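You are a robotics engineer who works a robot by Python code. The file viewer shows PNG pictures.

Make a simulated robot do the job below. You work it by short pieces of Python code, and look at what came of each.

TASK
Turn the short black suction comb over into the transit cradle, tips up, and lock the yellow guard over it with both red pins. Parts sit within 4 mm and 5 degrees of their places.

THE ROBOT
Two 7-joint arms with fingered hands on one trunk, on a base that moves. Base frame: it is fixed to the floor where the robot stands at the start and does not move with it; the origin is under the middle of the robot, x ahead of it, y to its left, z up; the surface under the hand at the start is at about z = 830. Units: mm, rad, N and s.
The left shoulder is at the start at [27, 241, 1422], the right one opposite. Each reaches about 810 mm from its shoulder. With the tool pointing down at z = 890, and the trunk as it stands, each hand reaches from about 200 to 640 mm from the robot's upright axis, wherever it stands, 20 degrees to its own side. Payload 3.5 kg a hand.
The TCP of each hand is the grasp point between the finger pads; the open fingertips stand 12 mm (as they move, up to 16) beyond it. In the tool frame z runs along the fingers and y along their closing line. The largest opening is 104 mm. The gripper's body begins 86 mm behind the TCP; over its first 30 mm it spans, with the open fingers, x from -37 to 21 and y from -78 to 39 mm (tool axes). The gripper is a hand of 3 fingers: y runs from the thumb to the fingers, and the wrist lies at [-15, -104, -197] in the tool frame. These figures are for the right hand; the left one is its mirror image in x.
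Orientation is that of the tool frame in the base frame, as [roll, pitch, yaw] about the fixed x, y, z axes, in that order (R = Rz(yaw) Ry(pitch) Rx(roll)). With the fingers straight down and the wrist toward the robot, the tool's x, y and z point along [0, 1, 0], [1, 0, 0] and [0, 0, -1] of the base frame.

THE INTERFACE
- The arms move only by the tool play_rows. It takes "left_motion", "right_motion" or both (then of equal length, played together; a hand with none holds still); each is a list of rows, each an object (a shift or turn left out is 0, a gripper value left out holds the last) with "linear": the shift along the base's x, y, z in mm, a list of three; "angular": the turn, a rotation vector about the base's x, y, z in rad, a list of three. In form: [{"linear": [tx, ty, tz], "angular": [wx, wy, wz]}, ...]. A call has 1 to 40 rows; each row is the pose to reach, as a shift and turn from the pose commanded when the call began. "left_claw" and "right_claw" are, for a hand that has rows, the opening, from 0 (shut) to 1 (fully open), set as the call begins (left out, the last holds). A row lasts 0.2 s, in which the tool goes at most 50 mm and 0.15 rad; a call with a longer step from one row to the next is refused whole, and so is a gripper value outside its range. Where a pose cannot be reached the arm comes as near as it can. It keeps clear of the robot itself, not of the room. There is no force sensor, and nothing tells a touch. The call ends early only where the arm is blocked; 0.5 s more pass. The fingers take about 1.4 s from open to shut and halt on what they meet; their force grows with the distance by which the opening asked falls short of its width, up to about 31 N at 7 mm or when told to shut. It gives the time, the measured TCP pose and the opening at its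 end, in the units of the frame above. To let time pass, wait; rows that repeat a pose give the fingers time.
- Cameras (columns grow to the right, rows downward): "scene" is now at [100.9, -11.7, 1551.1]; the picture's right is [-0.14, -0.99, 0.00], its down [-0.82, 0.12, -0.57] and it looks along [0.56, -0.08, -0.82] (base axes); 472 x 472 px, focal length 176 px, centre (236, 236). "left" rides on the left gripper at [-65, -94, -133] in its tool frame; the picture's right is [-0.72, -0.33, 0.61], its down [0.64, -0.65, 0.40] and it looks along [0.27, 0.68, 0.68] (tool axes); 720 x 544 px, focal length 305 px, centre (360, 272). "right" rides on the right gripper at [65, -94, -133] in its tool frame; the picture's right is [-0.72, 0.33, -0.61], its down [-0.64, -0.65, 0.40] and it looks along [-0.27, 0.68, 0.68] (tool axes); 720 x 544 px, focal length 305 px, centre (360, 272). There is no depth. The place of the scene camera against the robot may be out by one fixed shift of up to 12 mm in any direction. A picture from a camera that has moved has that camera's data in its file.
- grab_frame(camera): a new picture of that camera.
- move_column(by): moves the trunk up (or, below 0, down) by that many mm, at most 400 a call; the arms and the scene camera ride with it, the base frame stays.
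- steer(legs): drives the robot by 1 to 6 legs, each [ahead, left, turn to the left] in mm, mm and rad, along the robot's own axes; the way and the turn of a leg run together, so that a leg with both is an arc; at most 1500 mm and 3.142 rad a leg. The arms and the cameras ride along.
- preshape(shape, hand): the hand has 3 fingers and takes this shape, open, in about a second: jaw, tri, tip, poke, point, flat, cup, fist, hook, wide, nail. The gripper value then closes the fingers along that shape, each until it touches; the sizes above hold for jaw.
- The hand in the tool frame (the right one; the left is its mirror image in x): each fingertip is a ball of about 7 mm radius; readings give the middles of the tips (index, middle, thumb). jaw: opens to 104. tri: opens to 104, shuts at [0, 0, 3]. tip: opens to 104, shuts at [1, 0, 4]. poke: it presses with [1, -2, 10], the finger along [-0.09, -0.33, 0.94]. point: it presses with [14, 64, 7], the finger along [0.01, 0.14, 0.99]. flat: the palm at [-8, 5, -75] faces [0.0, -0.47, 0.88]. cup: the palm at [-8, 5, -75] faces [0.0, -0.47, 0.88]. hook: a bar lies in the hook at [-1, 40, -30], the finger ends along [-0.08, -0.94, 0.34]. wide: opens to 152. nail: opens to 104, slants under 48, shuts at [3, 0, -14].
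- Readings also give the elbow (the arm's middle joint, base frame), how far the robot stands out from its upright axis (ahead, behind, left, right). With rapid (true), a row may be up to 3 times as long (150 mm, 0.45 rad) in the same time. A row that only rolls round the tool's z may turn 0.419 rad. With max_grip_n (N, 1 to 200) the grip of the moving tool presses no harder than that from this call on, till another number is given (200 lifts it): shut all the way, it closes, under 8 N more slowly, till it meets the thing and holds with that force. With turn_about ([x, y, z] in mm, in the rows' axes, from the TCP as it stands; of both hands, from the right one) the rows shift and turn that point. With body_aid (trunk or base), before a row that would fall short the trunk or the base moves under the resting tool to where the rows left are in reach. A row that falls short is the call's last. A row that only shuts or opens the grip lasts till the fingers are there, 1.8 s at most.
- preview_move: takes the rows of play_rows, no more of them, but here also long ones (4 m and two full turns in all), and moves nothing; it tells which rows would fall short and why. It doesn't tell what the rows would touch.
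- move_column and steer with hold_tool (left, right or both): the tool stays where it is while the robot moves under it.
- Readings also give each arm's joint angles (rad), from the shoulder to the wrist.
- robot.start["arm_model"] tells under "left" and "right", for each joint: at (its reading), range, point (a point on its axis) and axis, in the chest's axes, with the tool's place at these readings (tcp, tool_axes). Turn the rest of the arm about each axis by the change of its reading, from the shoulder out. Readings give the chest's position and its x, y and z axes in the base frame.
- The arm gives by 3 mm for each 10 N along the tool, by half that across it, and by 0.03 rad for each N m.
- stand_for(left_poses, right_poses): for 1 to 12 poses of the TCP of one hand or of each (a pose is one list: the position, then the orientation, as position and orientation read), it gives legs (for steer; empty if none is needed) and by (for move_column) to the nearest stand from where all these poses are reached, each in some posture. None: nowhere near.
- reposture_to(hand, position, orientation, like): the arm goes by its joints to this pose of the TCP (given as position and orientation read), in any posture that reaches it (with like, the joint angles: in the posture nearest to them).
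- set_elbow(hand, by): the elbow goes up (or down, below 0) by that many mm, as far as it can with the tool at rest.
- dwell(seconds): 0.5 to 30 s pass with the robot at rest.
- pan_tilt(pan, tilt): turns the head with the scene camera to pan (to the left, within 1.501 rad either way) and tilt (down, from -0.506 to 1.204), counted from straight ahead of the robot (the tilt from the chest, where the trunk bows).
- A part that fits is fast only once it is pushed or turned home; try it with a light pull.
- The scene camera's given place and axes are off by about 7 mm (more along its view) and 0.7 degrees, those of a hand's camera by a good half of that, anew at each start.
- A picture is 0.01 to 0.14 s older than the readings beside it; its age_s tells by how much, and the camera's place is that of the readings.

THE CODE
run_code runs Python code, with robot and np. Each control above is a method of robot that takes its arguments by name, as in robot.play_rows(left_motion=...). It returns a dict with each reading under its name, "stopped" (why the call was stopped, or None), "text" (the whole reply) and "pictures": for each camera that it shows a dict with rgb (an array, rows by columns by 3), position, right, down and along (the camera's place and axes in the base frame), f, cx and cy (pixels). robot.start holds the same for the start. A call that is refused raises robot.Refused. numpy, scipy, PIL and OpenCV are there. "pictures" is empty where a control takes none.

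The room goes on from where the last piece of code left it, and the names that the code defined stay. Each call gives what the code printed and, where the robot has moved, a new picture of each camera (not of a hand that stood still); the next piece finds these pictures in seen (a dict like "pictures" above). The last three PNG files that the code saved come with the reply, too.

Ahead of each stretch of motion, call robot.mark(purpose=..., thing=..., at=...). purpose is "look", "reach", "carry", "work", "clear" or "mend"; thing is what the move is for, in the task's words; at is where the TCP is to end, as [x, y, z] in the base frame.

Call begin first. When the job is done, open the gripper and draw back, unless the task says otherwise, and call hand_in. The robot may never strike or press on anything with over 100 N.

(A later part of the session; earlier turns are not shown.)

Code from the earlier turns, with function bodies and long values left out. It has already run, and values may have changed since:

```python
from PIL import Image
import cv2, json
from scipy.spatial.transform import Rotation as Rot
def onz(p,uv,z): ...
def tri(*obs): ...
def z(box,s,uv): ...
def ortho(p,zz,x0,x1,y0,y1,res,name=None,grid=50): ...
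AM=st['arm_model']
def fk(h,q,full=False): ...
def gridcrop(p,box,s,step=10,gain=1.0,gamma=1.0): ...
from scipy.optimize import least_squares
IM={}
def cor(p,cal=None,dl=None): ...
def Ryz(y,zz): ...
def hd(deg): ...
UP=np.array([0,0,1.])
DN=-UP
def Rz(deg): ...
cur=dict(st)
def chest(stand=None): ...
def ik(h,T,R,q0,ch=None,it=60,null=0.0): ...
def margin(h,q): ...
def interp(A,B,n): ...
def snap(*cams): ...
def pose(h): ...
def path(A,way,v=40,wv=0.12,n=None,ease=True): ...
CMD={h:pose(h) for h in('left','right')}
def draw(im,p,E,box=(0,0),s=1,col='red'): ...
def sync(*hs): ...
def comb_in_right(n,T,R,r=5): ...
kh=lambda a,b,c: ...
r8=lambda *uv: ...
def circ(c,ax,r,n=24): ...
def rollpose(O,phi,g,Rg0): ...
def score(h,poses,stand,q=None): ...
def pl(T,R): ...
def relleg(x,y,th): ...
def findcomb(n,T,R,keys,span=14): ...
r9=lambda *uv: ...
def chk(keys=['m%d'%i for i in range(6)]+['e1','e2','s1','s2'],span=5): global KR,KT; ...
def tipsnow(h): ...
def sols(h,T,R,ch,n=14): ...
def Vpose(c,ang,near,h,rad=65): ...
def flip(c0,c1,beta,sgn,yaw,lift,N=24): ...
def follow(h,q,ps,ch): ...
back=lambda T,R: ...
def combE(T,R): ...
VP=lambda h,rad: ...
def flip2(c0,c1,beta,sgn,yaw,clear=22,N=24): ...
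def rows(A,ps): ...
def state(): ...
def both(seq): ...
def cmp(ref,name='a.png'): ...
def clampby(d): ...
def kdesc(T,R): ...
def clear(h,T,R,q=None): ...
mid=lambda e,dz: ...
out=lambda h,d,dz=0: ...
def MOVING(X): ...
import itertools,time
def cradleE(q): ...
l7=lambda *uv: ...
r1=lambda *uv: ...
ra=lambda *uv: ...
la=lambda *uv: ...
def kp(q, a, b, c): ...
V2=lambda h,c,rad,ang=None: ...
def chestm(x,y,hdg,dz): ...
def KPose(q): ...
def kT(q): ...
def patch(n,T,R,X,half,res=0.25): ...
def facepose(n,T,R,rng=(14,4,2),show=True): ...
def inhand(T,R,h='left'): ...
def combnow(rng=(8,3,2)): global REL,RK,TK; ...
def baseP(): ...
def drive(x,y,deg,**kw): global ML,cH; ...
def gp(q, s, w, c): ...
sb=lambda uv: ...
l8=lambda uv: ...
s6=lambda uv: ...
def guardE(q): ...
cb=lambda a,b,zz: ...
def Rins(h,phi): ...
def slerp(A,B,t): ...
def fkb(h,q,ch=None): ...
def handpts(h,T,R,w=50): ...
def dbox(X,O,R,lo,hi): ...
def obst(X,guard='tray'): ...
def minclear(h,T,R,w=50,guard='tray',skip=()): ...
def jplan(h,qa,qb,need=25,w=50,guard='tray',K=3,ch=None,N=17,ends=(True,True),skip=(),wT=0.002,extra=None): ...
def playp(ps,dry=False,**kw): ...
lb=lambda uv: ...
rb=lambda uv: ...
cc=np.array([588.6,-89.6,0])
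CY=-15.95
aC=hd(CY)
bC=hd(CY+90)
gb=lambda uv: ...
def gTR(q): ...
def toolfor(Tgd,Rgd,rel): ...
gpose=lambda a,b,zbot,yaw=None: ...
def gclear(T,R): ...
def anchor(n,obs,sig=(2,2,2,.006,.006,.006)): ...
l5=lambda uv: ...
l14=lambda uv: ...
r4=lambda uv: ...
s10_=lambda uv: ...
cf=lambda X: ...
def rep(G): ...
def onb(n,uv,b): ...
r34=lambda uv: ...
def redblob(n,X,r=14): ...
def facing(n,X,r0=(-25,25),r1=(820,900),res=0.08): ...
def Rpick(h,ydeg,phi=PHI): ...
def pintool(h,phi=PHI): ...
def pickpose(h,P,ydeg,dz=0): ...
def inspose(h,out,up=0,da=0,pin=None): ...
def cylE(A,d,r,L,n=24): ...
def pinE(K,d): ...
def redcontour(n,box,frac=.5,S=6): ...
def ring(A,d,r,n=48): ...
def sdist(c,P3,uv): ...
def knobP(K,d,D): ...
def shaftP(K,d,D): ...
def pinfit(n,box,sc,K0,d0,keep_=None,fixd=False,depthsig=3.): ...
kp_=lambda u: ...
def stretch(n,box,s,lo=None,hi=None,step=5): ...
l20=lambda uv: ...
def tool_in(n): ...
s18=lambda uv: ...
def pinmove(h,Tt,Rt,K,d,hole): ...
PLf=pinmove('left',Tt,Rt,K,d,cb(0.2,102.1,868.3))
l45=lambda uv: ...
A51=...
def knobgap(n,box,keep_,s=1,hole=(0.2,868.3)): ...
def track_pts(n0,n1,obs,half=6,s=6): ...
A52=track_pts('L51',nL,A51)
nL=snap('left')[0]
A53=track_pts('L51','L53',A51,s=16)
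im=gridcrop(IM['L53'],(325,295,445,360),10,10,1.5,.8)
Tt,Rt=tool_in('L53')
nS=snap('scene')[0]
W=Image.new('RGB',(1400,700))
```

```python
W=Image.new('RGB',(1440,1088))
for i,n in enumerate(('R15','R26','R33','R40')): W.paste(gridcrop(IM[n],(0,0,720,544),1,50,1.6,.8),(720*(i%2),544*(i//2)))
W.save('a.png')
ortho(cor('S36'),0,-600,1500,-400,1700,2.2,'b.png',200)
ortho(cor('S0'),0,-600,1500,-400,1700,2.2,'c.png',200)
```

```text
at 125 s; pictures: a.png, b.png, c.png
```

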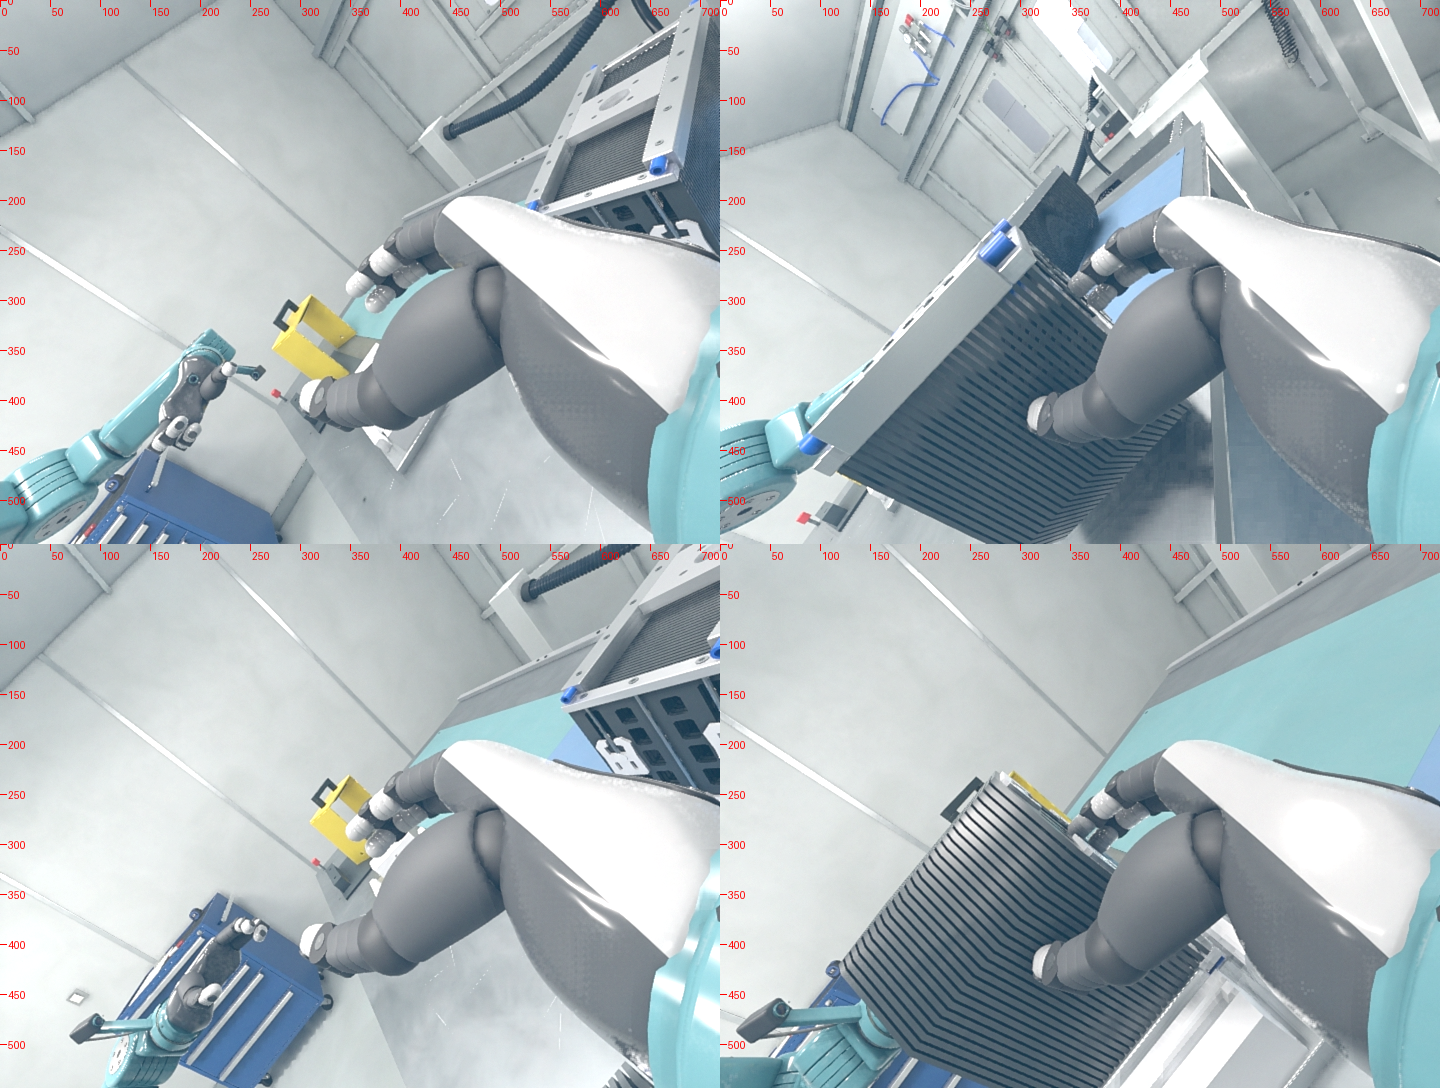

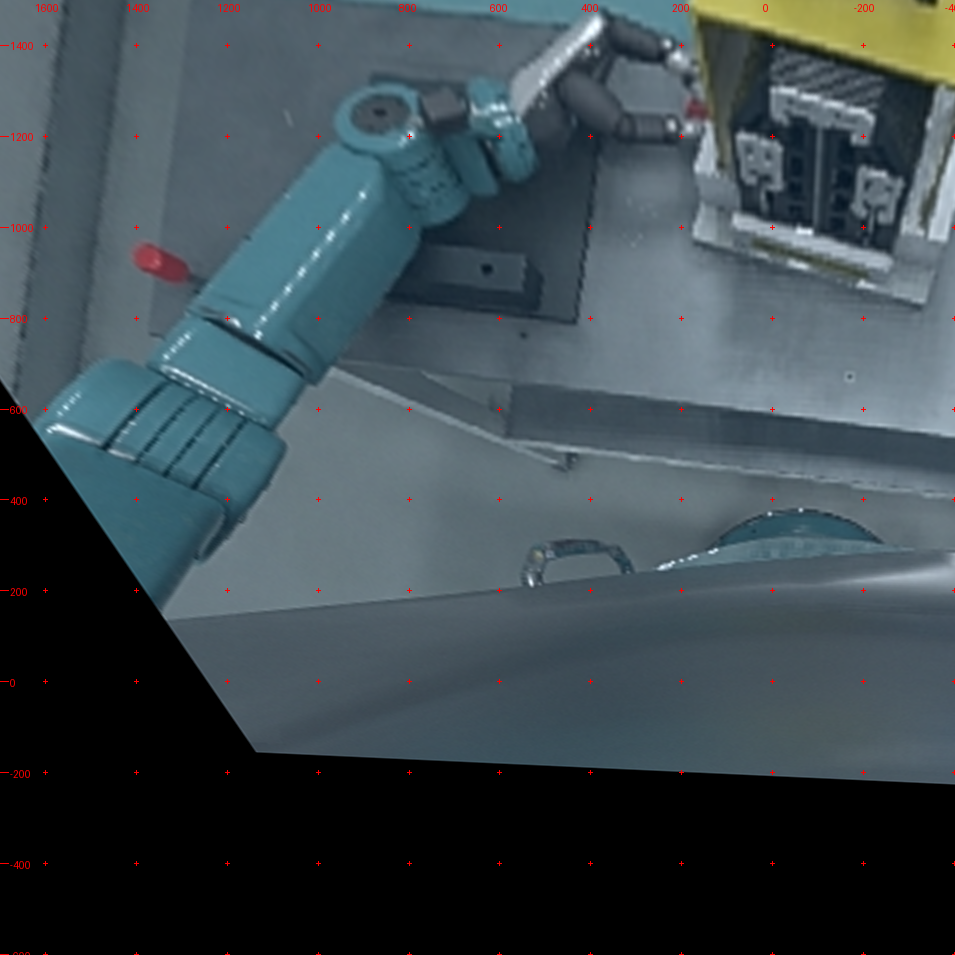

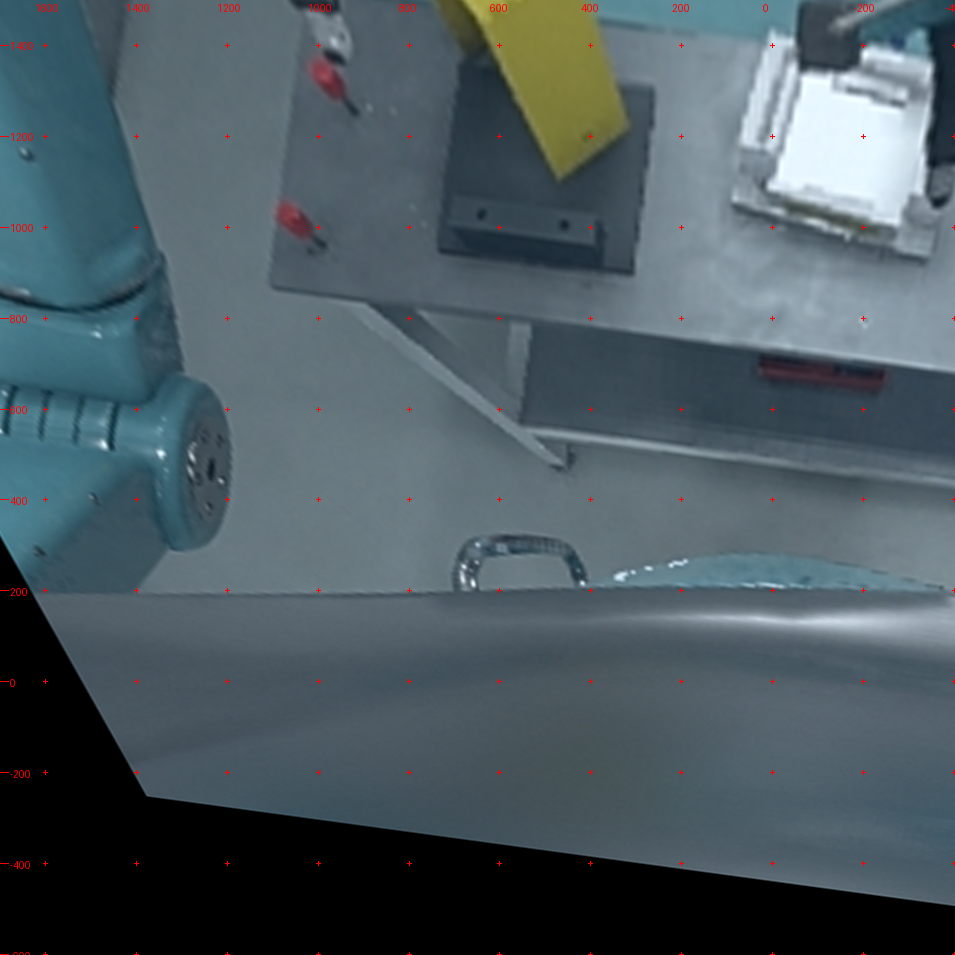

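```python
print([onz(cor('R33'),u,40) for u in((328,457),(327,428),(266,535))])
qR=np.array(cur['right_joint angles'])
PN=np.array([499.5,451.,876.])
def Rpick2(h,ydeg,phi): return Rpick(h,ydeg,phi)
res=[]
for (x,y,hdg) in((150,150,5),(160,220,5),(150,150,20),(160,220,20),(170,300,0),(140,80,25),(170,300,-8)):
    ch=chestm(x,y,hdg,-179);out=[]
    qi,ei,pi2=ik('right',*inspose('right',0),qR,ch,null=.2)
    s='ins q %s m %.2f e %.1f elbow %s'%(np.round(qi,2).tolist(),margin('right',qi),ei,pi2[3].round())
    print((x,y,hdg),s)
    for yd in(30,55,80):
        B=pickpose('right',PN,yd);q=qi;A=inspose('right',0);mmm=9;wee=0
        for W_ in (inspose('right',60,30),(np.array([450,-100,1000.]),slerp(A[1],B[1],.6)),(B[0]+[0,0,60],B[1]),B):
            q,mm,we,E=follow('right',q,interp(A,W_,8),ch);A=W_;mmm=min(mm,mmm);wee=max(we,wee)
        print('     y',yd,np.round(q,2).tolist(),'m %.2f (end %.2f) e %.1f'%(mmm,margin('right',q),wee),E[-1].round())
```

```text
[array([-122.5, 1256.1,   40. ]), array([ -43.1, 1486.1,   40. ]), array([-702.4, 1333.5,   40. ])]
(150, 150, 5) ins q [0.51, 1.44, -1.51, 1.58, 1.0, 0.79, 1.48] m 0.93 e 0.0 elbow [ 278. -377. 1181.]
     y 30 [-1.15, 2.57, 1.61, 2.41, 2.86, 2.01, -2.75] m 0.00 (end 0.00) e 988.8 [ 490. -202. 1327.]
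     y 55 [-1.15, 2.57, 1.58, 2.51, 2.86, 2.01, -2.69] m 0.00 (end 0.00) e 974.8 [ 491. -202. 1327.]
     y 80 [1.02, -0.4, -1.56, 1.18, 0.38, -1.06, 0.28] m 0.00 (end 0.00) e 117.4 [ 424.   77. 1081.]
(160, 220, 5) ins q [0.47, 1.45, -1.52, 1.34, 0.85, 0.98, 1.7] m 1.03 e 0.0 elbow [ 286. -307. 1181.]
     y 30 [0.96, -0.4, -1.61, 1.17, 0.14, -1.69, 1.05] m 0.00 (end 0.00) e 331.4 [ 422.  146. 1067.]
     y 55 [1.0, -0.32, -1.64, 1.43, 0.21, -1.46, 0.77] m 0.00 (end 0.08) e 212.1 [ 440.  126. 1069.]
     y 80 [1.0, -0.16, -1.57, 1.57, 0.33, -1.19, 0.34] m 0.00 (end 0.24) e 122.8 [ 456.   82. 1059.]
(150, 150, 20) ins q [0.19, 1.56, -1.63, 1.59, 1.32, 1.22, 1.31] m 0.78 e 0.0 elbow [ 387. -340. 1210.]
     y 30 [-1.15, 2.57, 1.58, 2.38, 2.86, 2.01, -2.43] m 0.00 (end 0.00) e 957.8 [ 570. -102. 1326.]
     y 55 [-1.15, 2.57, 1.48, 2.51, 2.86, 2.01, -2.23] m 0.00 (end 0.00) e 851.1 [ 571. -102. 1324.]
     y 80 [-1.15, 2.57, 1.29, 2.51, 2.86, 2.01, -2.0] m 0.00 (end 0.00) e 824.1 [ 572. -102. 1319.]
(160, 220, 20) ins q [0.09, 1.52, -1.64, 1.32, 1.28, 1.39, 1.51] m 0.61 e 0.0 elbow [ 393. -270. 1198.]
     y 30 [-1.15, 2.57, 1.53, 2.51, 2.86, 2.01, -2.41] m 0.00 (end 0.00) e 926.8 [ 581.  -32. 1325.]
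     y 55 [-1.15, 2.57, 1.49, 2.51, 2.86, 2.01, -2.28] m 0.00 (end 0.00) e 837.9 [ 581.  -32. 1324.]
     y 80 [-1.15, 2.57, 1.25, 2.51, 2.86, 2.01, -1.99] m 0.00 (end 0.00) e 800.7 [ 583.  -33. 1317.]
(170, 300, 0) ins q [0.58, 1.28, -1.5, 0.89, 0.58, 1.16, 2.03] m 0.84 e 0.0 elbow [ 278. -222. 1142.]
     y 30 [1.08, -0.33, -1.76, 1.54, 0.3, -1.77, 1.2] m 0.00 (end 0.07) e 242.3 [ 451.  184. 1083.]
     y 55 [0.93, -0.13, -1.62, 1.75, 0.14, -1.54, 0.7] m 0.00 (end 0.27) e 165.7 [ 440.  128. 1041.]
     y 80 [-1.15, 2.57, 1.01, 2.34, 0.28, -1.28, 1.35] m 0.00 (end 0.00) e 497.9 [ 481.  -84. 1311.]
(140, 80, 25) ins q [0.16, 1.56, -1.63, 1.79, 1.47, 1.23, 1.09] m 0.73 e 0.0 elbow [ 418. -388. 1209.]
     y 30 [-1.15, 2.57, 1.6, 2.24, 2.86, 2.01, -2.36] m 0.00 (end 0.00) e 983.9 [ 580. -135. 1327.]
     y 55 [-1.15, 2.57, 1.51, 2.39, 2.86, 2.01, -2.2] m 0.00 (end 0.00) e 885.2 [ 581. -134. 1325.]
     y 80 [-1.15, 2.57, 1.32, 2.45, 2.86, 2.01, -1.97] m 0.00 (end 0.00) e 830.9 [ 583. -134. 1319.]
(170, 300, -8) ins q [0.8, 1.12, -1.54, 0.8, 0.36, 1.12, 2.16] m 0.76 e 0.0 elbow [ 254. -217. 1123.]
     y 30 [-1.15, 2.57, 1.07, 2.45, 0.91, -2.01, 2.74] m 0.00 (end 0.00) e 784.9 [ 425. -123. 1312.]
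     y 55 [-1.15, 2.57, 1.03, 2.51, 0.48, -2.01, 2.05] m 0.00 (end 0.00) e 741.1 [ 425. -124. 1311.]
     y 80 [0.65, -0.12, -1.35, 1.74, -2.86, 1.27, 3.0] m 0.00 (end 0.00) e 21.0 [357.  97. 992.]
at 125 s; pictures: none, as the robot has not moved
```

```python
for (x,y,hdg) in((160,220,15),(160,220,25),(170,290,5),(170,290,12),(170,290,20),(150,330,10)):
    ch=chestm(x,y,hdg,-179)
    qi,ei,pi2=ik('right',*inspose('right',0),np.array([.5,1.3,-1.5,1.2,.8,1.,1.8]),ch,null=.2)
    qp,ep,_=ik('right',*inspose('right',50,5),qi,ch,null=.2)
    print((x,y,hdg),'ins q %s m %.2f e %.1f elbow %s'%(np.round(qi,2).tolist(),margin('right',qi),ei,pi2[3].round()),'pre',np.round(qp,2).tolist(),round(ep,1))
    for yd in(30,50,70,90):
        q,e,pts=ik('right',*pickpose('right',PN,yd),np.array([1,0.1,-1.5,1.5,.4,-1.2,.4]),ch,null=.2)
        print('     y',yd,np.round(q,2).tolist(),'m %.2f e %.1f'%(margin('right',q),e),pts[3].round(),pts[5].round())
```

```text
(160, 220, 15) ins q [0.05, 1.52, -1.41, 1.34, 1.13, 1.23, 1.56] m 0.77 e 0.0 elbow [ 354. -287. 1198.] pre [-0.07, 1.48, -1.35, 1.13, 1.11, 1.37, 1.69] 0.0
     y 30 [0.95, -0.35, -1.53, 1.32, 0.11, -1.8, 1.1] m 0.05 e 0.0 [ 441.  181. 1062.] [ 377.  453. 1069.]
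     y 50 [0.94, -0.2, -1.53, 1.53, 0.11, -1.64, 0.85] m 0.20 e 0.0 [ 462.  143. 1050.] [ 384.  411. 1069.]
     y 70 [0.97, -0.06, -1.53, 1.68, 0.2, -1.42, 0.59] m 0.34 e 0.0 [ 484.  106. 1049.] [ 404.  374. 1069.]
     y 90 [1.0, 0.06, -1.51, 1.74, 0.37, -1.17, 0.27] m 0.46 e 0.0 [ 501.   74. 1054.] [ 436.  346. 1069.]
(160, 220, 25) ins q [-0.2, 1.49, -1.5, 1.28, 1.39, 1.54, 1.5] m 0.47 e 0.0 elbow [ 424. -251. 1190.] pre [-0.38, 1.41, -1.4, 1.04, 1.39, 1.64, 1.65] 0.0
     y 30 [0.97, -0.18, -1.49, 1.48, 0.14, -1.92, 1.2] m 0.09 e 0.0 [ 480.  193. 1056.] [ 377.  453. 1069.]
     y 50 [0.95, -0.04, -1.51, 1.68, 0.12, -1.75, 0.95] m 0.26 e 0.0 [ 500.  158. 1046.] [ 384.  411. 1069.]
     y 70 [0.96, 0.1, -1.51, 1.82, 0.17, -1.52, 0.7] m 0.49 e 0.0 [ 521.  121. 1046.] [ 404.  374. 1069.]
     y 90 [0.98, 0.23, -1.48, 1.89, 0.31, -1.25, 0.39] m 0.62 e 0.0 [ 539.   86. 1052.] [ 436.  346. 1069.]
(170, 290, 5) ins q [0.33, 1.37, -1.38, 0.98, 0.72, 1.19, 1.92] m 0.82 e 0.0 elbow [ 296. -231. 1158.] pre [0.28, 1.26, -1.28, 0.62, 0.61, 1.39, 2.09] 0.0
     y 30 [0.79, -0.27, -1.51, 1.56, -0.06, -1.84, 0.93] m 0.13 e 0.0 [ 416.  180. 1025.] [ 377.  453. 1069.]
     y 50 [0.85, -0.13, -1.55, 1.73, 0.04, -1.65, 0.73] m 0.27 e 0.0 [ 440.  140. 1026.] [ 384.  411. 1069.]
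     y 70 [0.91, 0.0, -1.56, 1.85, 0.18, -1.41, 0.49] m 0.40 e 0.0 [ 460.  102. 1034.] [ 404.  374. 1069.]
     y 90 [0.96, 0.11, -1.54, 1.88, 0.4, -1.15, 0.16] m 0.51 e 0.0 [ 475.   70. 1046.] [ 436.  346. 1069.]
(170, 290, 12) ins q [0.08, 1.42, -1.38, 0.97, 0.97, 1.34, 1.82] m 0.67 e 0.0 elbow [ 338. -220. 1167.] pre [-0.02, 1.28, -1.23, 0.58, 0.86, 1.51, 2.03] 0.0
     y 30 [0.8, -0.18, -1.48, 1.65, -0.05, -1.92, 0.99] m 0.09 e 0.0 [ 443.  185. 1021.] [ 377.  453. 1069.]
     y 50 [0.86, -0.04, -1.53, 1.82, 0.04, -1.72, 0.8] m 0.29 e 0.0 [ 468.  148. 1025.] [ 384.  411. 1069.]
     y 70 [0.91, 0.1, -1.55, 1.93, 0.16, -1.47, 0.57] m 0.50 e 0.0 [ 489.  110. 1033.] [ 404.  374. 1069.]
     y 90 [0.95, 0.22, -1.53, 1.98, 0.34, -1.2, 0.25] m 0.54 e 0.0 [ 503.   76. 1045.] [ 436.  346. 1069.]
(170, 290, 20) ins q [-0.2, 1.39, -1.41, 0.91, 1.24, 1.55, 1.76] m 0.46 e 0.0 elbow [ 385. -198. 1162.] pre [-0.29, 1.16, -1.2, 0.36, 1.1, 1.67, 2.06] 0.0
     y 30 [0.78, -0.07, -1.43, 1.75, -0.08, -2.0, 1.03] m 0.00 e 0.0 [ 466.  194. 1012.] [ 377.  453. 1069.]
     y 50 [0.84, 0.07, -1.5, 1.92, 0.02, -1.81, 0.87] m 0.20 e 0.0 [ 495.  159. 1020.] [ 384.  411. 1069.]
     y 70 [0.89, 0.22, -1.52, 2.04, 0.12, -1.55, 0.65] m 0.46 e 0.0 [ 518.  121. 1032.] [ 404.  374. 1069.]
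     y 90 [0.93, 0.35, -1.51, 2.09, 0.28, -1.26, 0.35] m 0.43 e 0.0 [ 534.   85. 1045.] [ 436.  346. 1069.]
(150, 330, 10) ins q [0.25, 1.22, -1.36, 0.51, 0.75, 1.44, 2.1] m 0.47 e 0.0 elbow [ 317. -163. 1115.] pre [0.31, 1.04, -0.81, 0.03, 0.1, 1.65, 2.36] 49.7
     y 30 [0.82, -0.06, -1.48, 1.77, -0.02, -1.9, 0.97] m 0.10 e 0.0 [ 434.  184. 1020.] [ 377.  453. 1069.]
     y 50 [0.88, 0.08, -1.53, 1.92, 0.07, -1.68, 0.78] m 0.32 e 0.0 [ 455.  144. 1028.] [ 384.  411. 1069.]
     y 70 [0.92, 0.22, -1.53, 2.01, 0.19, -1.42, 0.52] m 0.50 e 0.0 [ 469.  104. 1038.] [ 404.  374. 1069.]
     y 90 [0.96, 0.34, -1.51, 2.03, 0.4, -1.14, 0.18] m 0.48 e 0.0 [ 479.   70. 1052.] [ 436.  346. 1069.]
at 125 s; pictures: none, as the robot has not moved
```

```python
PHR=14
def Rpick(h,ydeg,phi=None):
    phi=PHR if phi is None else phi
    y=hd(ydeg);e=np.cross(UP,y)*(1 if h=='left' else -1)
    return Ryz(y,DN*np.cos(np.radians(phi))+e*np.sin(np.radians(phi)))
pintool.__defaults__=(PHR,);PHI=PHR
STD=(165,260,8);chD=chestm(*STD,-179);YR=75
qR=np.array(cur['right_joint angles'])
qp,e,pts=ik('right',*pickpose('right',PN,YR,50),np.array([1,0.1,-1.5,1.5,.4,-1.2,.4]),chD,null=.2);print(qp.round(2),e,pts[3])
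for T_,yd in(((560,-150,1120),35),((540,-120,1120),45),((560,-200,1120),25)):
    qm,e,pts=ik('right',np.array(T_,float),Rpick('right',yd),np.array([1.3,.6,-1.6,1.9,.9,-.9,.5]),null=.1)
    Tm,Rm_=fkb('right',qm,chD);print(T_,yd,qm.round(2),round(e,1),'elbow',pts[3].round(),'wrist',pts[5].round(),'after drive',Tm.round())
    print('   ',[(minclear('right',*fkb('right',qR+(qm-qR)*t),w=45,guard='on')[0],fkb('right',qR+(qm-qR)*t)[0].round().tolist()) for t in(.2,.4,.6,.8,1)])
qL=np.array(cur['left_joint angles'])
for q in([0.45,0.45,-0.5,1.85,1.3,-0.9,-0.2],[0.3,0.45,-0.3,1.8,1.5,-0.9,-0.3],[0.5,0.6,-0.5,1.9,1.4,-0.9,-0.4]):
    T,R=fkb('left',np.array(q));c_,C_=chest();P=fk('left',np.array(q),True)[2]@C_.T+c_;print(q,T.round(),R[:,1].round(2),R[:,2].round(2),'elbow',P[3].round(),'wrist',P[5].round(),fkb('left',np.array(q),chD)[0].round())
```

```text
[ 1.1  0.  -1.5  1.9  0.5 -1.3  0.5] 0.0012132759979555496 [ 507.1   90.5 1090.2]
(560, -150, 1120) 35 [ 1.8  0.8 -1.5  2.3  1.1 -1.5  0.9] 0.0 elbow [ 447. -461. 1285.] wrist [ 456. -183. 1315.] after drive [ 604.  187. 1119.]
    [(25, [538.0, -212.0, 965.0]), (-10, [527.0, -151.0, 989.0]), (-12, [524.0, -128.0, 1015.0]), (-4, [539.0, -132.0, 1054.0]), (40, [560.0, -150.0, 1120.0])]
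(540, -120, 1120) 45 [ 1.8  0.7 -1.4  2.3  1.2 -1.4  0.9] 0.0 elbow [ 455. -448. 1285.] wrist [ 443. -171. 1315.] after drive [ 582.  216. 1119.]
    [(19, [537.0, -205.0, 969.0]), (-12, [523.0, -139.0, 996.0]), (-12, [514.0, -109.0, 1024.0]), (13, [522.0, -107.0, 1060.0]), (44, [540.0, -120.0, 1120.0])]
(560, -200, 1120) 25 [ 1.9  0.9 -1.5  2.4  1.1 -1.6  1. ] 0.0 elbow [ 423. -491. 1284.] wrist [ 451. -214. 1315.] after drive [ 606.  137. 1119.]
    [(33, [535.0, -219.0, 965.0]), (-10, [523.0, -167.0, 987.0]), (-10, [522.0, -155.0, 1012.0]), (1, [538.0, -170.0, 1051.0]), (58, [560.0, -200.0, 1120.0])]
[0.45, 0.45, -0.5, 1.85, 1.3, -0.9, -0.2] [573.   9. 962.] [ 0.7 -0.5  0.4] [-0.  -0.6 -0.8] elbow [266. 318. 990.] wrist [ 509.  199. 1061.] [609. 347. 961.]
[0.3, 0.45, -0.3, 1.8, 1.5, -0.9, -0.3] [573.  57. 956.] [ 0.8 -0.4  0.5] [ 0.  -0.8 -0.7] elbow [228. 320. 978.] wrist [ 496.  254. 1027.] [607. 394. 955.]
[0.5, 0.6, -0.5, 1.9, 1.4, -0.9, -0.4] [577.  56. 977.] [ 0.6 -0.7  0.5] [ 0.1 -0.5 -0.8] elbow [ 266.  359. 1015.] wrist [ 507.  237. 1089.] [610. 393. 977.]
at 125 s; pictures: none, as the robot has not moved
```

```python
HP={}
def hp(h,w):
    if (h,w) not in HP:
        P=handpts(h,np.zeros(3),np.eye(3),w);HP[(h,w)]=(np.array([p for p,r in P]),np.array([r for p,r in P],float))
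    return HP[(h,w)]
def vbox(X,O,R,lo,hi):
    p=(X-O)@R;e=np.maximum(np.array(lo)-p,p-np.array(hi));return np.linalg.norm(np.maximum(e,0),axis=1)+np.minimum(e.max(1),0)
def armdist(h,q,ch,st,w,pin=None,pins=(),names=False):
    c,C=ch;t,r,pts,_=fk(h,q,True);T,R=C@t+c,C@r;pts=pts@C.T+c;P,rad=hp(h,w)
    X=[T+P@R.T,np.array([pts[3]+(pts[5]-pts[3])*s for s in(0,.33,.66)])];rad=np.r_[rad,62,50,42]
    if pin is not None: X.append(np.array([T+R@(pin[0]+pin[1]*s) for s in(0,30)]));rad=np.r_[rad,11,4]
    X=np.vstack(X);Rc=Rz(CY)
    D={'comb':vbox(X,cc,Rc,(-65,-64,845),(65,64,1016)),'cradle':vbox(X,cc,Rc,(-84,-103,830),(84,103,891)),'guard':vbox(X,cc,Rc,(-45,-83,845),(45,83,1027)),'handle':vbox(X,cc,Rc,(-7,-49,1027),(7,49,1068)),
       'leftpin':vbox(X,cc,Rc,(-11,100,857),(11,128,880)),'table':vbox(X,np.array([396,-16,0.]),Rz(-7.3),(0,-700,700),(900,520,831)),'block':vbox(X,np.zeros(3),np.eye(3),(470,160,830),(520,295,873)),
       'body':vbox(X,np.array([st[0],st[1],0.]),Rz(st[2]),(-150,-150,600),(175,150,1450))}
    for p in pins: D['pin']=vbox(X,np.r_[p[:2],0],np.eye(3),(-11,-11,830),(11,11,888))
    A=np.array(list(D.values()))-rad
    if names: k,i=np.unravel_index(A.argmin(),A.shape);return round(A.min()),list(D)[k],int(i)
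    return A.min(0),T
def jplan2(h,qa,qb,st,w,need=35,pin=None,pins=(),K=4,N=25,x0=None,wT=.004):
    ch=chestm(*st,-179) if st is not None else chest();st=st or (cur['robot x, y, heading'][0],cur['robot x, y, heading'][1],np.degrees(cur['robot x, y, heading'][2]))
    ts=np.linspace(0,1,N);lim=np.array(AM[h]['range']);Bs=np.array([np.sin((k+1)*np.pi*ts) for k in range(K)]).T
    Q=lambda x:qa+(qb-qa)*ts[:,None]+Bs@x.reshape(K,7)
    d0=armdist(h,qa,ch,st,w,pin,pins)[0];d1=armdist(h,qb,ch,st,w,pin,pins)[0]
    def f(x):
        q=Q(x);r=[np.diff(q,axis=0).ravel()*4];Ts=[]
        for t,qq in zip(ts,q):
            d,T=armdist(h,qq,ch,st,w,pin,pins);Ts.append(T);r.append(np.maximum(0,np.minimum(need,np.minimum(d0+t*120,d1+(1-t)*120))-d)*.2)
        r.append(np.diff(Ts,axis=0).ravel()*wT*4);r.append((np.maximum(0,lim[:,0]+.25-q)+np.maximum(0,q-lim[:,1]+.15)).ravel()*5)
        return np.concatenate(r)
    s=least_squares(f,np.zeros(K*7) if x0 is None else x0,max_nfev=30,diff_step=1e-4);q=Q(s.x)
    for qq in q[::3]: print('  ',fkb(h,qq,ch)[0].round(),qq.round(2).tolist(),armdist(h,qq,ch,st,w,pin,pins,True))
    return q
qm,e,pts=ik('right',np.array([550,-150,1125.]),Rpick('right',40),np.array([1.3,.6,-1.6,1.9,.9,-.9,.5]),null=.1)
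x0=np.zeros(28);qv,e,_=ik('right',np.array([540,-290,1080.]),slerp(pose('right')[1],Rpick('right',40),.55),(qR+qm)/2);x0[:7]=qv-(qR+qm)/2
t0=time.time();QR=jplan2('right',qR,qm,None,45,x0=x0);print(time.time()-t0)
b0,B0=baseP()
Tl=b0+B0@np.array([400,330,1020.]);Rl=B0@Ryz(hd(-15),np.array([.25,-.2,-1]))
ql,e,pts=ik('left',Tl,Rl,qL,null=.2);print(Tl,ql.round(2),e,pts[3],pts[5],fkb('left',ql,chD)[0])
```

```text
[ 538. -309.  945.] [0.84, 1.57, -1.67, 2.1, 1.57, 0.47, 0.85] (94, 'table', 1)
   [ 543. -285.  968.] [0.99, 1.59, -1.63, 2.16, 1.51, 0.19, 0.83] (98, 'guard', 0)
   [ 545. -265.  993.] [1.14, 1.58, -1.58, 2.21, 1.46, -0.08, 0.82] (74, 'guard', 0)
   [ 547. -246. 1019.] [1.29, 1.54, -1.54, 2.26, 1.4, -0.34, 0.81] (51, 'guard', 0)
   [ 550. -229. 1044.] [1.43, 1.46, -1.49, 2.3, 1.36, -0.59, 0.81] (36, 'guard', 0)
   [ 552. -213. 1070.] [1.56, 1.35, -1.46, 2.33, 1.32, -0.82, 0.82] (40, 'guard', 0)
   [ 554. -195. 1094.] [1.67, 1.2, -1.43, 2.35, 1.28, -1.04, 0.83] (36, 'handle', 0)
   [ 553. -174. 1112.] [1.77, 1.02, -1.42, 2.36, 1.23, -1.25, 0.85] (36, 'handle', 0)
   [ 550. -150. 1125.] [1.84, 0.82, -1.43, 2.35, 1.19, -1.45, 0.87] (44, 'handle', 0)
17.628535509109497
[ 494.6  308.4 1020. ] [ 1.   1.8 -1.2  2.4  0.8 -0.4  0.9] 0.002925510476115693 [ 110.8  487.8 1268.3] [ 347.4  369.5 1177. ] [ 515.8  641.3 1019.7]
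at 125 s; pictures: none, as the robot has not moved
```

```python
for q in([0.15,0.45,0.25,1.85,1.5,-0.7,-0.3],[0.2,0.55,0.1,1.85,1.7,-0.6,-0.4],[0.3,0.65,-0.1,1.9,1.8,-0.5,-0.4],[0.2,0.5,0.2,1.9,1.8,-0.55,-0.4]):
    q=np.array(q);T,R=fkb('left',q);c_,C_=chest();P=fk('left',q,True)[2]@C_.T+c_;print(q.tolist(),T.round(),R[:,1].round(2),R[:,2].round(2),'elbow',P[3].round(),'wrist',P[5].round(),'after',fkb('left',q,chD)[0].round())
```

```text
[0.15, 0.45, 0.25, 1.85, 1.5, -0.7, -0.3] [ 636.  278. 1044.] [0.7 0.2 0.7] [ 0.6 -0.6 -0.5] elbow [187. 330. 975.] wrist [ 445.  394. 1063.] after [ 658.  619. 1043.]
[0.2, 0.55, 0.1, 1.85, 1.7, -0.6, -0.4] [ 640.  239. 1072.] [0.7 0.1 0.7] [ 0.6 -0.7 -0.4] elbow [197. 354. 990.] wrist [ 463.  376. 1074.] after [ 665.  579. 1072.]
[0.3, 0.65, -0.1, 1.9, 1.8, -0.5, -0.4] [ 638.  181. 1105.] [0.7 0.  0.8] [ 0.5 -0.8 -0.4] elbow [ 217.  376. 1011.] wrist [ 481.  340. 1098.] after [ 666.  521. 1104.]
[0.2, 0.5, 0.2, 1.9, 1.8, -0.55, -0.4] [ 636.  260. 1132.] [0.6 0.3 0.8] [ 0.7 -0.7 -0.2] elbow [198. 343. 984.] wrist [ 453.  384. 1092.] after [ 659.  600. 1131.]
at 125 s; pictures: none, as the robot has not moved
```

```python
Tm,Rm_=pose('left');T0,R0=CMD['left']
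T1=Tm-2.8*bC-0.8*aC+[0,0,-2.0]
ps=[(T1,R0)]*3+[(T1+bC*d+[0,0,u],R0) for d,u in((6,0.5),(20,3),(40,10))]
robot.mark(purpose='clear',thing='red pin',at=[float(x) for x in ps[-1][0]])
playp({'left':ps},left_claw=0.25)
nL=snap('left')[0]
gridcrop(IM[nL],(370,255,650,515),4.5,20,1.3,.9).save('b.png')
```

```text
t 126.2 stopped None []
  left [629.8, 60.0, 883.4] [-3.138, 1.331, 1.344] w 37.6 q [0.695, 0.475, -0.853, 1.018, 2.381, -0.855, -0.408]
  right [540.8, -310.6, 946.5] [-3.136, -1.131, 1.283] w 50.6 q [0.838, 1.569, -1.667, 2.105, 1.571, 0.473, 0.846]
  left off [0.9 3.3 2.1] mrad [-5.3 -3.6  4.7]
['L54']
at 126 s; pictures: scene, left, b.png
```

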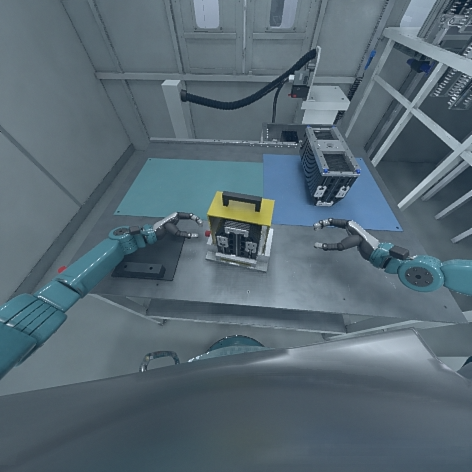

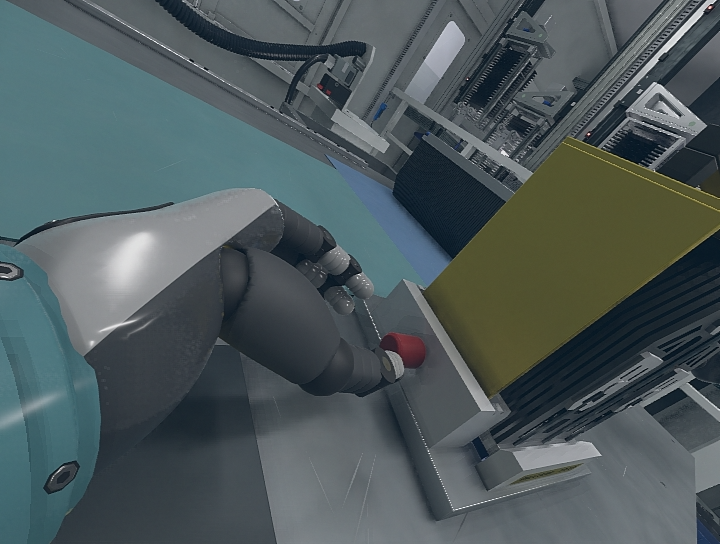

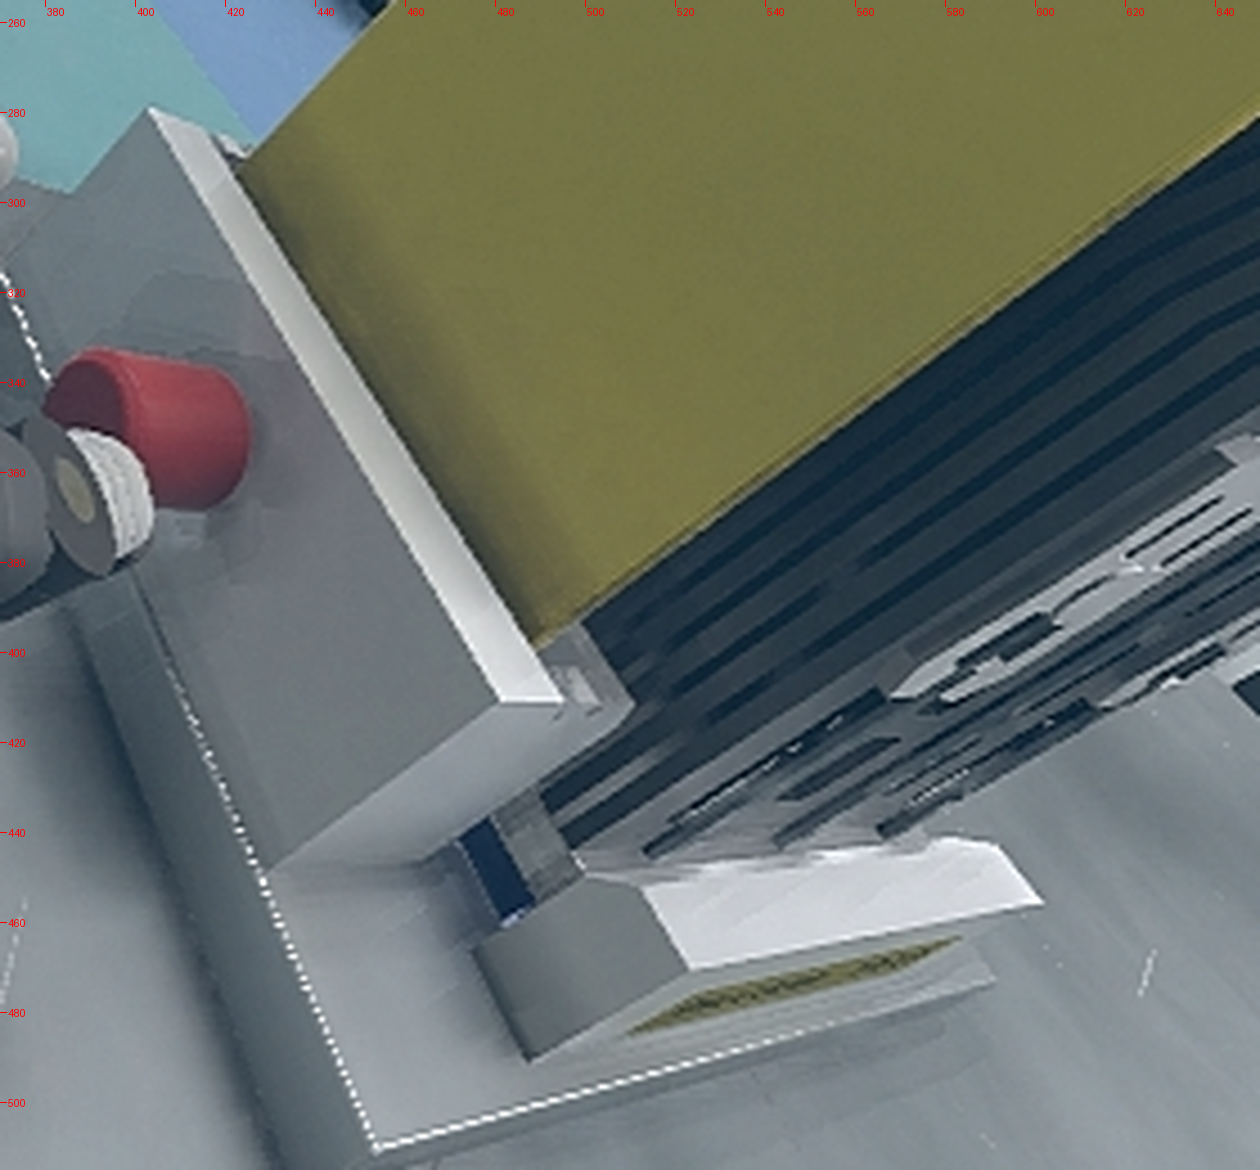

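```python
l45=lambda uv:z((370,255),4.5,uv)
anchor('L54',[(l45(u),e) for u,e in[((148,106),'sa,bo,zs'),((500,700),'-sa,bo,zs'),((564,701),'-sa,bo2,zs'),((376,1149),'-pa,pb,z0'),((691,970),'-ao,fb,zf'),((1045,902),'-ao,-fb,zf'),((528,1062),'-ao,fb,z0'),((997,979),'-pa,-pb,z0')]],sig=(3,3,3,.008,.008,.008))
x=knobgap('L54',(370,322,440,380),lambda u:u[1]<345 or u[0]>406)
qL=np.array(cur['left_joint angles']);qlr=np.array([0.15,0.45,0.25,1.85,1.6,-0.7,-0.3])
QL=jplan2('left',qL,qlr,None,37,pins=[PN],need=45)
```

```text
L54 shift [-0.3  0.8  0.4] mrad [2.5 0.8 3.8] err [0.1 0.3 0.1 0.3 0.6 0.9 0.4 0.6]
L54 a, gap, z [0.22, -0.86, 866.75] median err 0.59
   [630.  60. 883.] [0.7, 0.48, -0.85, 1.02, 2.38, -0.86, -0.41] (19, 'leftpin', 0)
   [638.  81. 908.] [0.64, 0.51, -0.71, 1.12, 2.27, -0.85, -0.4] (37, 'block', 14)
   [643. 104. 930.] [0.57, 0.53, -0.56, 1.23, 2.17, -0.84, -0.38] (51, 'block', 14)
   [645. 128. 950.] [0.49, 0.54, -0.41, 1.33, 2.08, -0.82, -0.37] (65, 'block', 14)
   [647. 153. 970.] [0.41, 0.54, -0.27, 1.44, 1.99, -0.8, -0.35] (83, 'block', 14)
   [647. 180. 992.] [0.34, 0.53, -0.13, 1.54, 1.89, -0.78, -0.34] (102, 'pin', 14)
   [ 645.  208. 1013.] [0.27, 0.51, 0.01, 1.65, 1.8, -0.76, -0.33] (111, 'pin', 14)
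   [ 640.  237. 1035.] [0.21, 0.48, 0.13, 1.75, 1.7, -0.73, -0.31] (123, 'pin', 14)
   [ 632.  268. 1057.] [0.15, 0.45, 0.25, 1.85, 1.6, -0.7, -0.3] (140, 'pin', 14)
at 126 s; pictures: none, as the robot has not moved
```

```python
sync()
def viaq(h,Q,idx,ch=None,end=None):
    """FK poses of a joint path, blended so that it starts at the commanded pose"""
    P=[fkb(h,q,ch) for q in Q];dT=CMD[h][0]-P[0][0];dR=Rot.from_matrix(CMD[h][1]@P[0][1].T).as_rotvec();n=len(Q)-1
    eT,eR=(end[0]-P[-1][0],Rot.from_matrix(end[1]@P[-1][1].T).as_rotvec()) if end else (0*dT,0*dR)
    return [(P[i][0]+dT*(1-i/n)+eT*i/n,Rot.from_rotvec(dR*(1-i/n)+eR*i/n).as_matrix()@P[i][1]) for i in idx]
PR=path(CMD['right'],viaq('right',QR,range(3,25,3)),42,.14)
PL=path(CMD['left'],viaq('left',QL,range(3,25,3)),42,.14,n=len(PR))
r=playp({'left':PL,'right':PR},dry=True)
if 'every row is in reach' in r['text']:
    robot.mark(purpose='reach',thing='red pin',at=[float(x) for x in pickpose('right',PN,YR)[0]])
    playp({'left':PL,'right':PR},right_claw=0.24)
    for h in('left','right'):
        q=np.array(cur[h+'_joint angles']);s0=np.array([125,-55,5.2]);s1=np.array(STD,float)
        print(h,[armdist(h,q,chestm(*(s0+(s1-s0)*t),-179),s0+(s1-s0)*t,37,pins=[PN],names=True) for t in np.linspace(0,1,7)],cur[h+'_elbow'])
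```

```text
14 rows: every row is in reach
left fingertips at the last pose, as now bent (base frame): [[651.0, 266.0, 1074.0], [657.0, 278.0, 1063.0], [614.0, 259.0, 1036.0]]
right fingertips at the last pose, as now bent (base frame): [[572.0, -127.0, 1117.0], [583.0, -139.0, 1121.0], [526.0, -173.0, 1120.0]]
t 129.5 stopped None []
  left [631.4, 266.8, 1054.8] [2.153, 0.687, 1.099] w 38.0 q [0.108, 0.927, -0.136, 1.859, 2.368, -0.209, -0.747]
  right [549.0, -151.9, 1122.3] [3.135, 0.241, 2.267] w 34.6 q [1.672, 0.796, -1.262, 2.361, 1.14, -1.566, 0.831]
  left off [-0.4 -1.6 -2.3] mrad [2.2 7.9 1.8]
  right off [-1.8 -0.3 -1.7] mrad [ 5.9 -3.8 -0.3]
left [(140, 'pin', 14), (133, 'pin', 14), (136, 'pin', 14), (147, 'pin', 11), (167, 'pin', 11), (195, 'pin', 8), (230, 'pin', 5)] [168.9, 426.4, 1059.6]
right [(41, 'handle', 0), (43, 'handle', 0), (46, 'handle', 1), (71, 'handle', 2), (86, 'body', 15), (86, 'body', 15), (86, 'body', 15)] [450.5, -465.6, 1251.7]
at 129 s; pictures: scene, right, left
```

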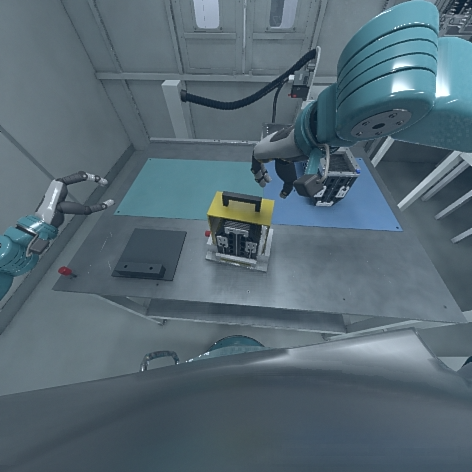

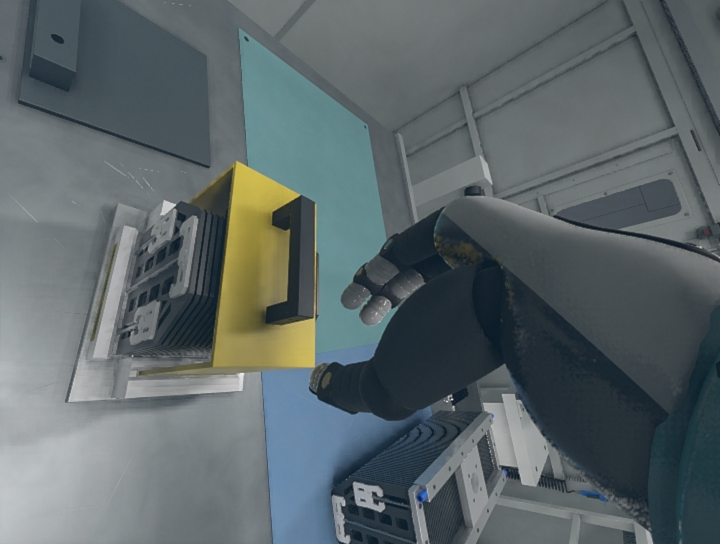

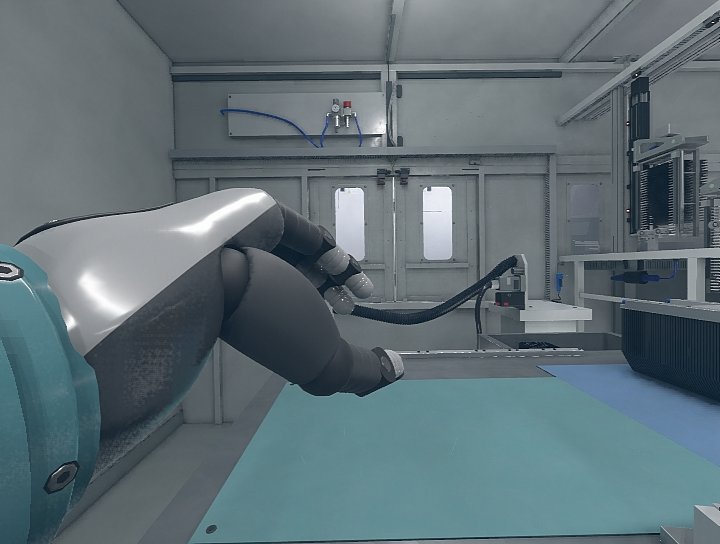

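```python
drive(*STD);sync()
print(chest()[0],chD[0])
qR=np.array(cur['right_joint angles'])
pre=pickpose('right',PN,YR,50)
qp,e,pts=ik('right',*pre,np.array([1.2,0.1,-1.5,1.8,.6,-1.3,.5]),null=.1);print(qp.round(2),e,pts[3])
print([armdist('right',qR+(qp-qR)*t,chest(),STD,37,pins=[PN],names=True) for t in np.linspace(0,1,7)])
print([fkb('right',qR+(qp-qR)*t)[0].round().tolist() for t in np.linspace(0,1,7)])
```

```text
t 131.9 stopped None []
  left [653.5, 605.3, 1055.3] [2.152, 0.686, 1.148] w 38.0 q [0.106, 0.927, -0.134, 1.861, 2.368, -0.209, -0.747]
  right [592.8, 183.3, 1122.1] [3.138, 0.243, 2.317] w 34.6 q [1.67, 0.796, -1.262, 2.36, 1.14, -1.562, 0.829]
[164.1, 258.0, 0.138] None
[ 197.5  261.6 1244.1] [ 198.7  264.7 1243.5]
[ 1.2  0.  -1.6  1.8  0.5 -1.3  0.6] 0.000516585900032451 [ 510.3   90.2 1100.2]
[(84, 'body', 15), (97, 'body', 15), (82, 'handle', 16), (60, 'handle', 16), (51, 'handle', 16), (54, 'guard', 16), (32, 'pin', 0)]
[[591.0, 183.0, 1122.0], [596.0, 226.0, 1090.0], [593.0, 271.0, 1055.0], [582.0, 316.0, 1019.0], [562.0, 362.0, 985.0], [533.0, 407.0, 955.0], [496.0, 452.0, 930.0]]
at 132 s; pictures: scene, right, left
```

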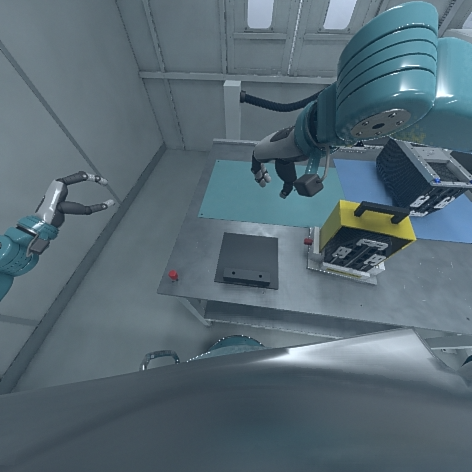

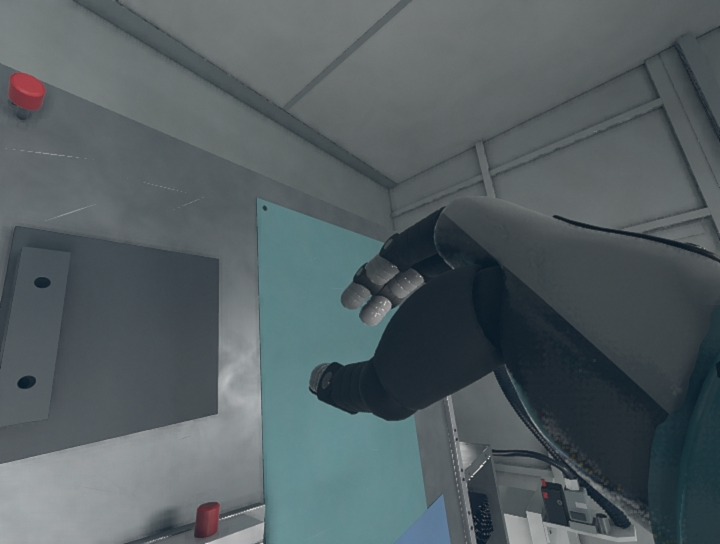

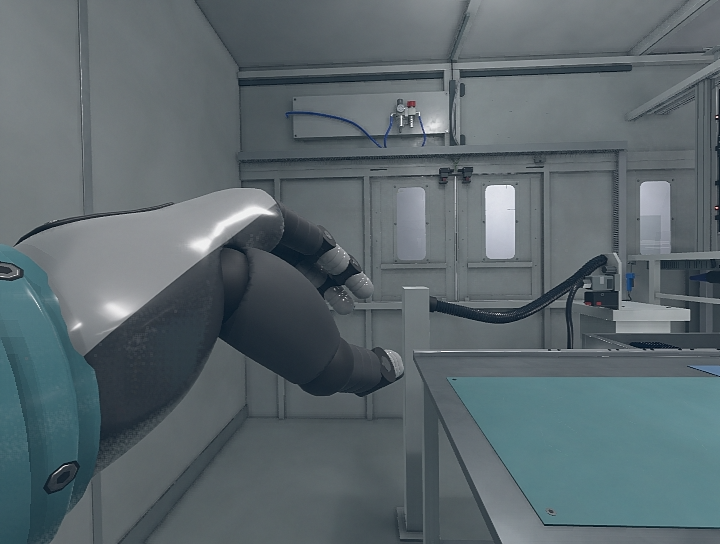

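```python
nR=snap('right')[0];nS=snap('scene')[0]
b1,b2=redblob(nR,PN,30),redblob(nS,PN);X,e=tri((cor(nR),b1[0]),(cor(nS),b2[0]));print(X,e,onz(cor(nR),b1[0],875.5),onz(cor(nS),b2[0],875.5))
T0,R0=CMD['right']
way=[(np.array([570,300,1090.]),slerp(R0,pre[1],.4)),(np.array([515,420,995.]),slerp(R0,pre[1],.9)),pre]
PR=path(CMD['right'],way,44,.13)
q=np.array(cur['right_joint angles']);cl=[]
for p in PR: q,e,_=ik('right',*p,q,it=12,null=.1);cl.append(armdist('right',q,chest(),STD,37,pins=[PN],names=True)[0])
print(cl,q.round(2))
r=playp({'right':PR},dry=True)
if 'every row is in reach' in r['text']: playp({'right':PR});print(cur['right_elbow'])
```

```text
['R47']
['S37']
[498.2 446.4 882. ] [2.1, 0.6] [497.6 449.5 875.5] [502.2 450.2 875.5]
[86, 83, 80, 74, 66, 58, 49, 42, 37, 32] [ 1.4 -0.  -1.7  1.8  0.6 -1.2  0.8]
10 rows: every row is in reach
right fingertips at the last pose, as now bent (base frame): [[498.0, 477.0, 925.0], [514.0, 473.0, 929.0], [490.0, 426.0, 928.0]]
t 134.4 stopped None []
  left [653.6, 605.4, 1055.6] [2.155, 0.687, 1.15] w 38.0 q [0.106, 0.929, -0.134, 1.861, 2.368, -0.209, -0.747]
  right [494.6, 452.1, 930.8] [-3.138, 0.242, 2.879] w 34.6 q [1.346, -0.007, -1.691, 1.84, 0.621, -1.211, 0.742]
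  right off [-1.7  0.6  0.5] mrad [-2.8  3.2 -1.7]
[530.7, 98.0, 1143.1]
at 134 s; pictures: scene, right
```

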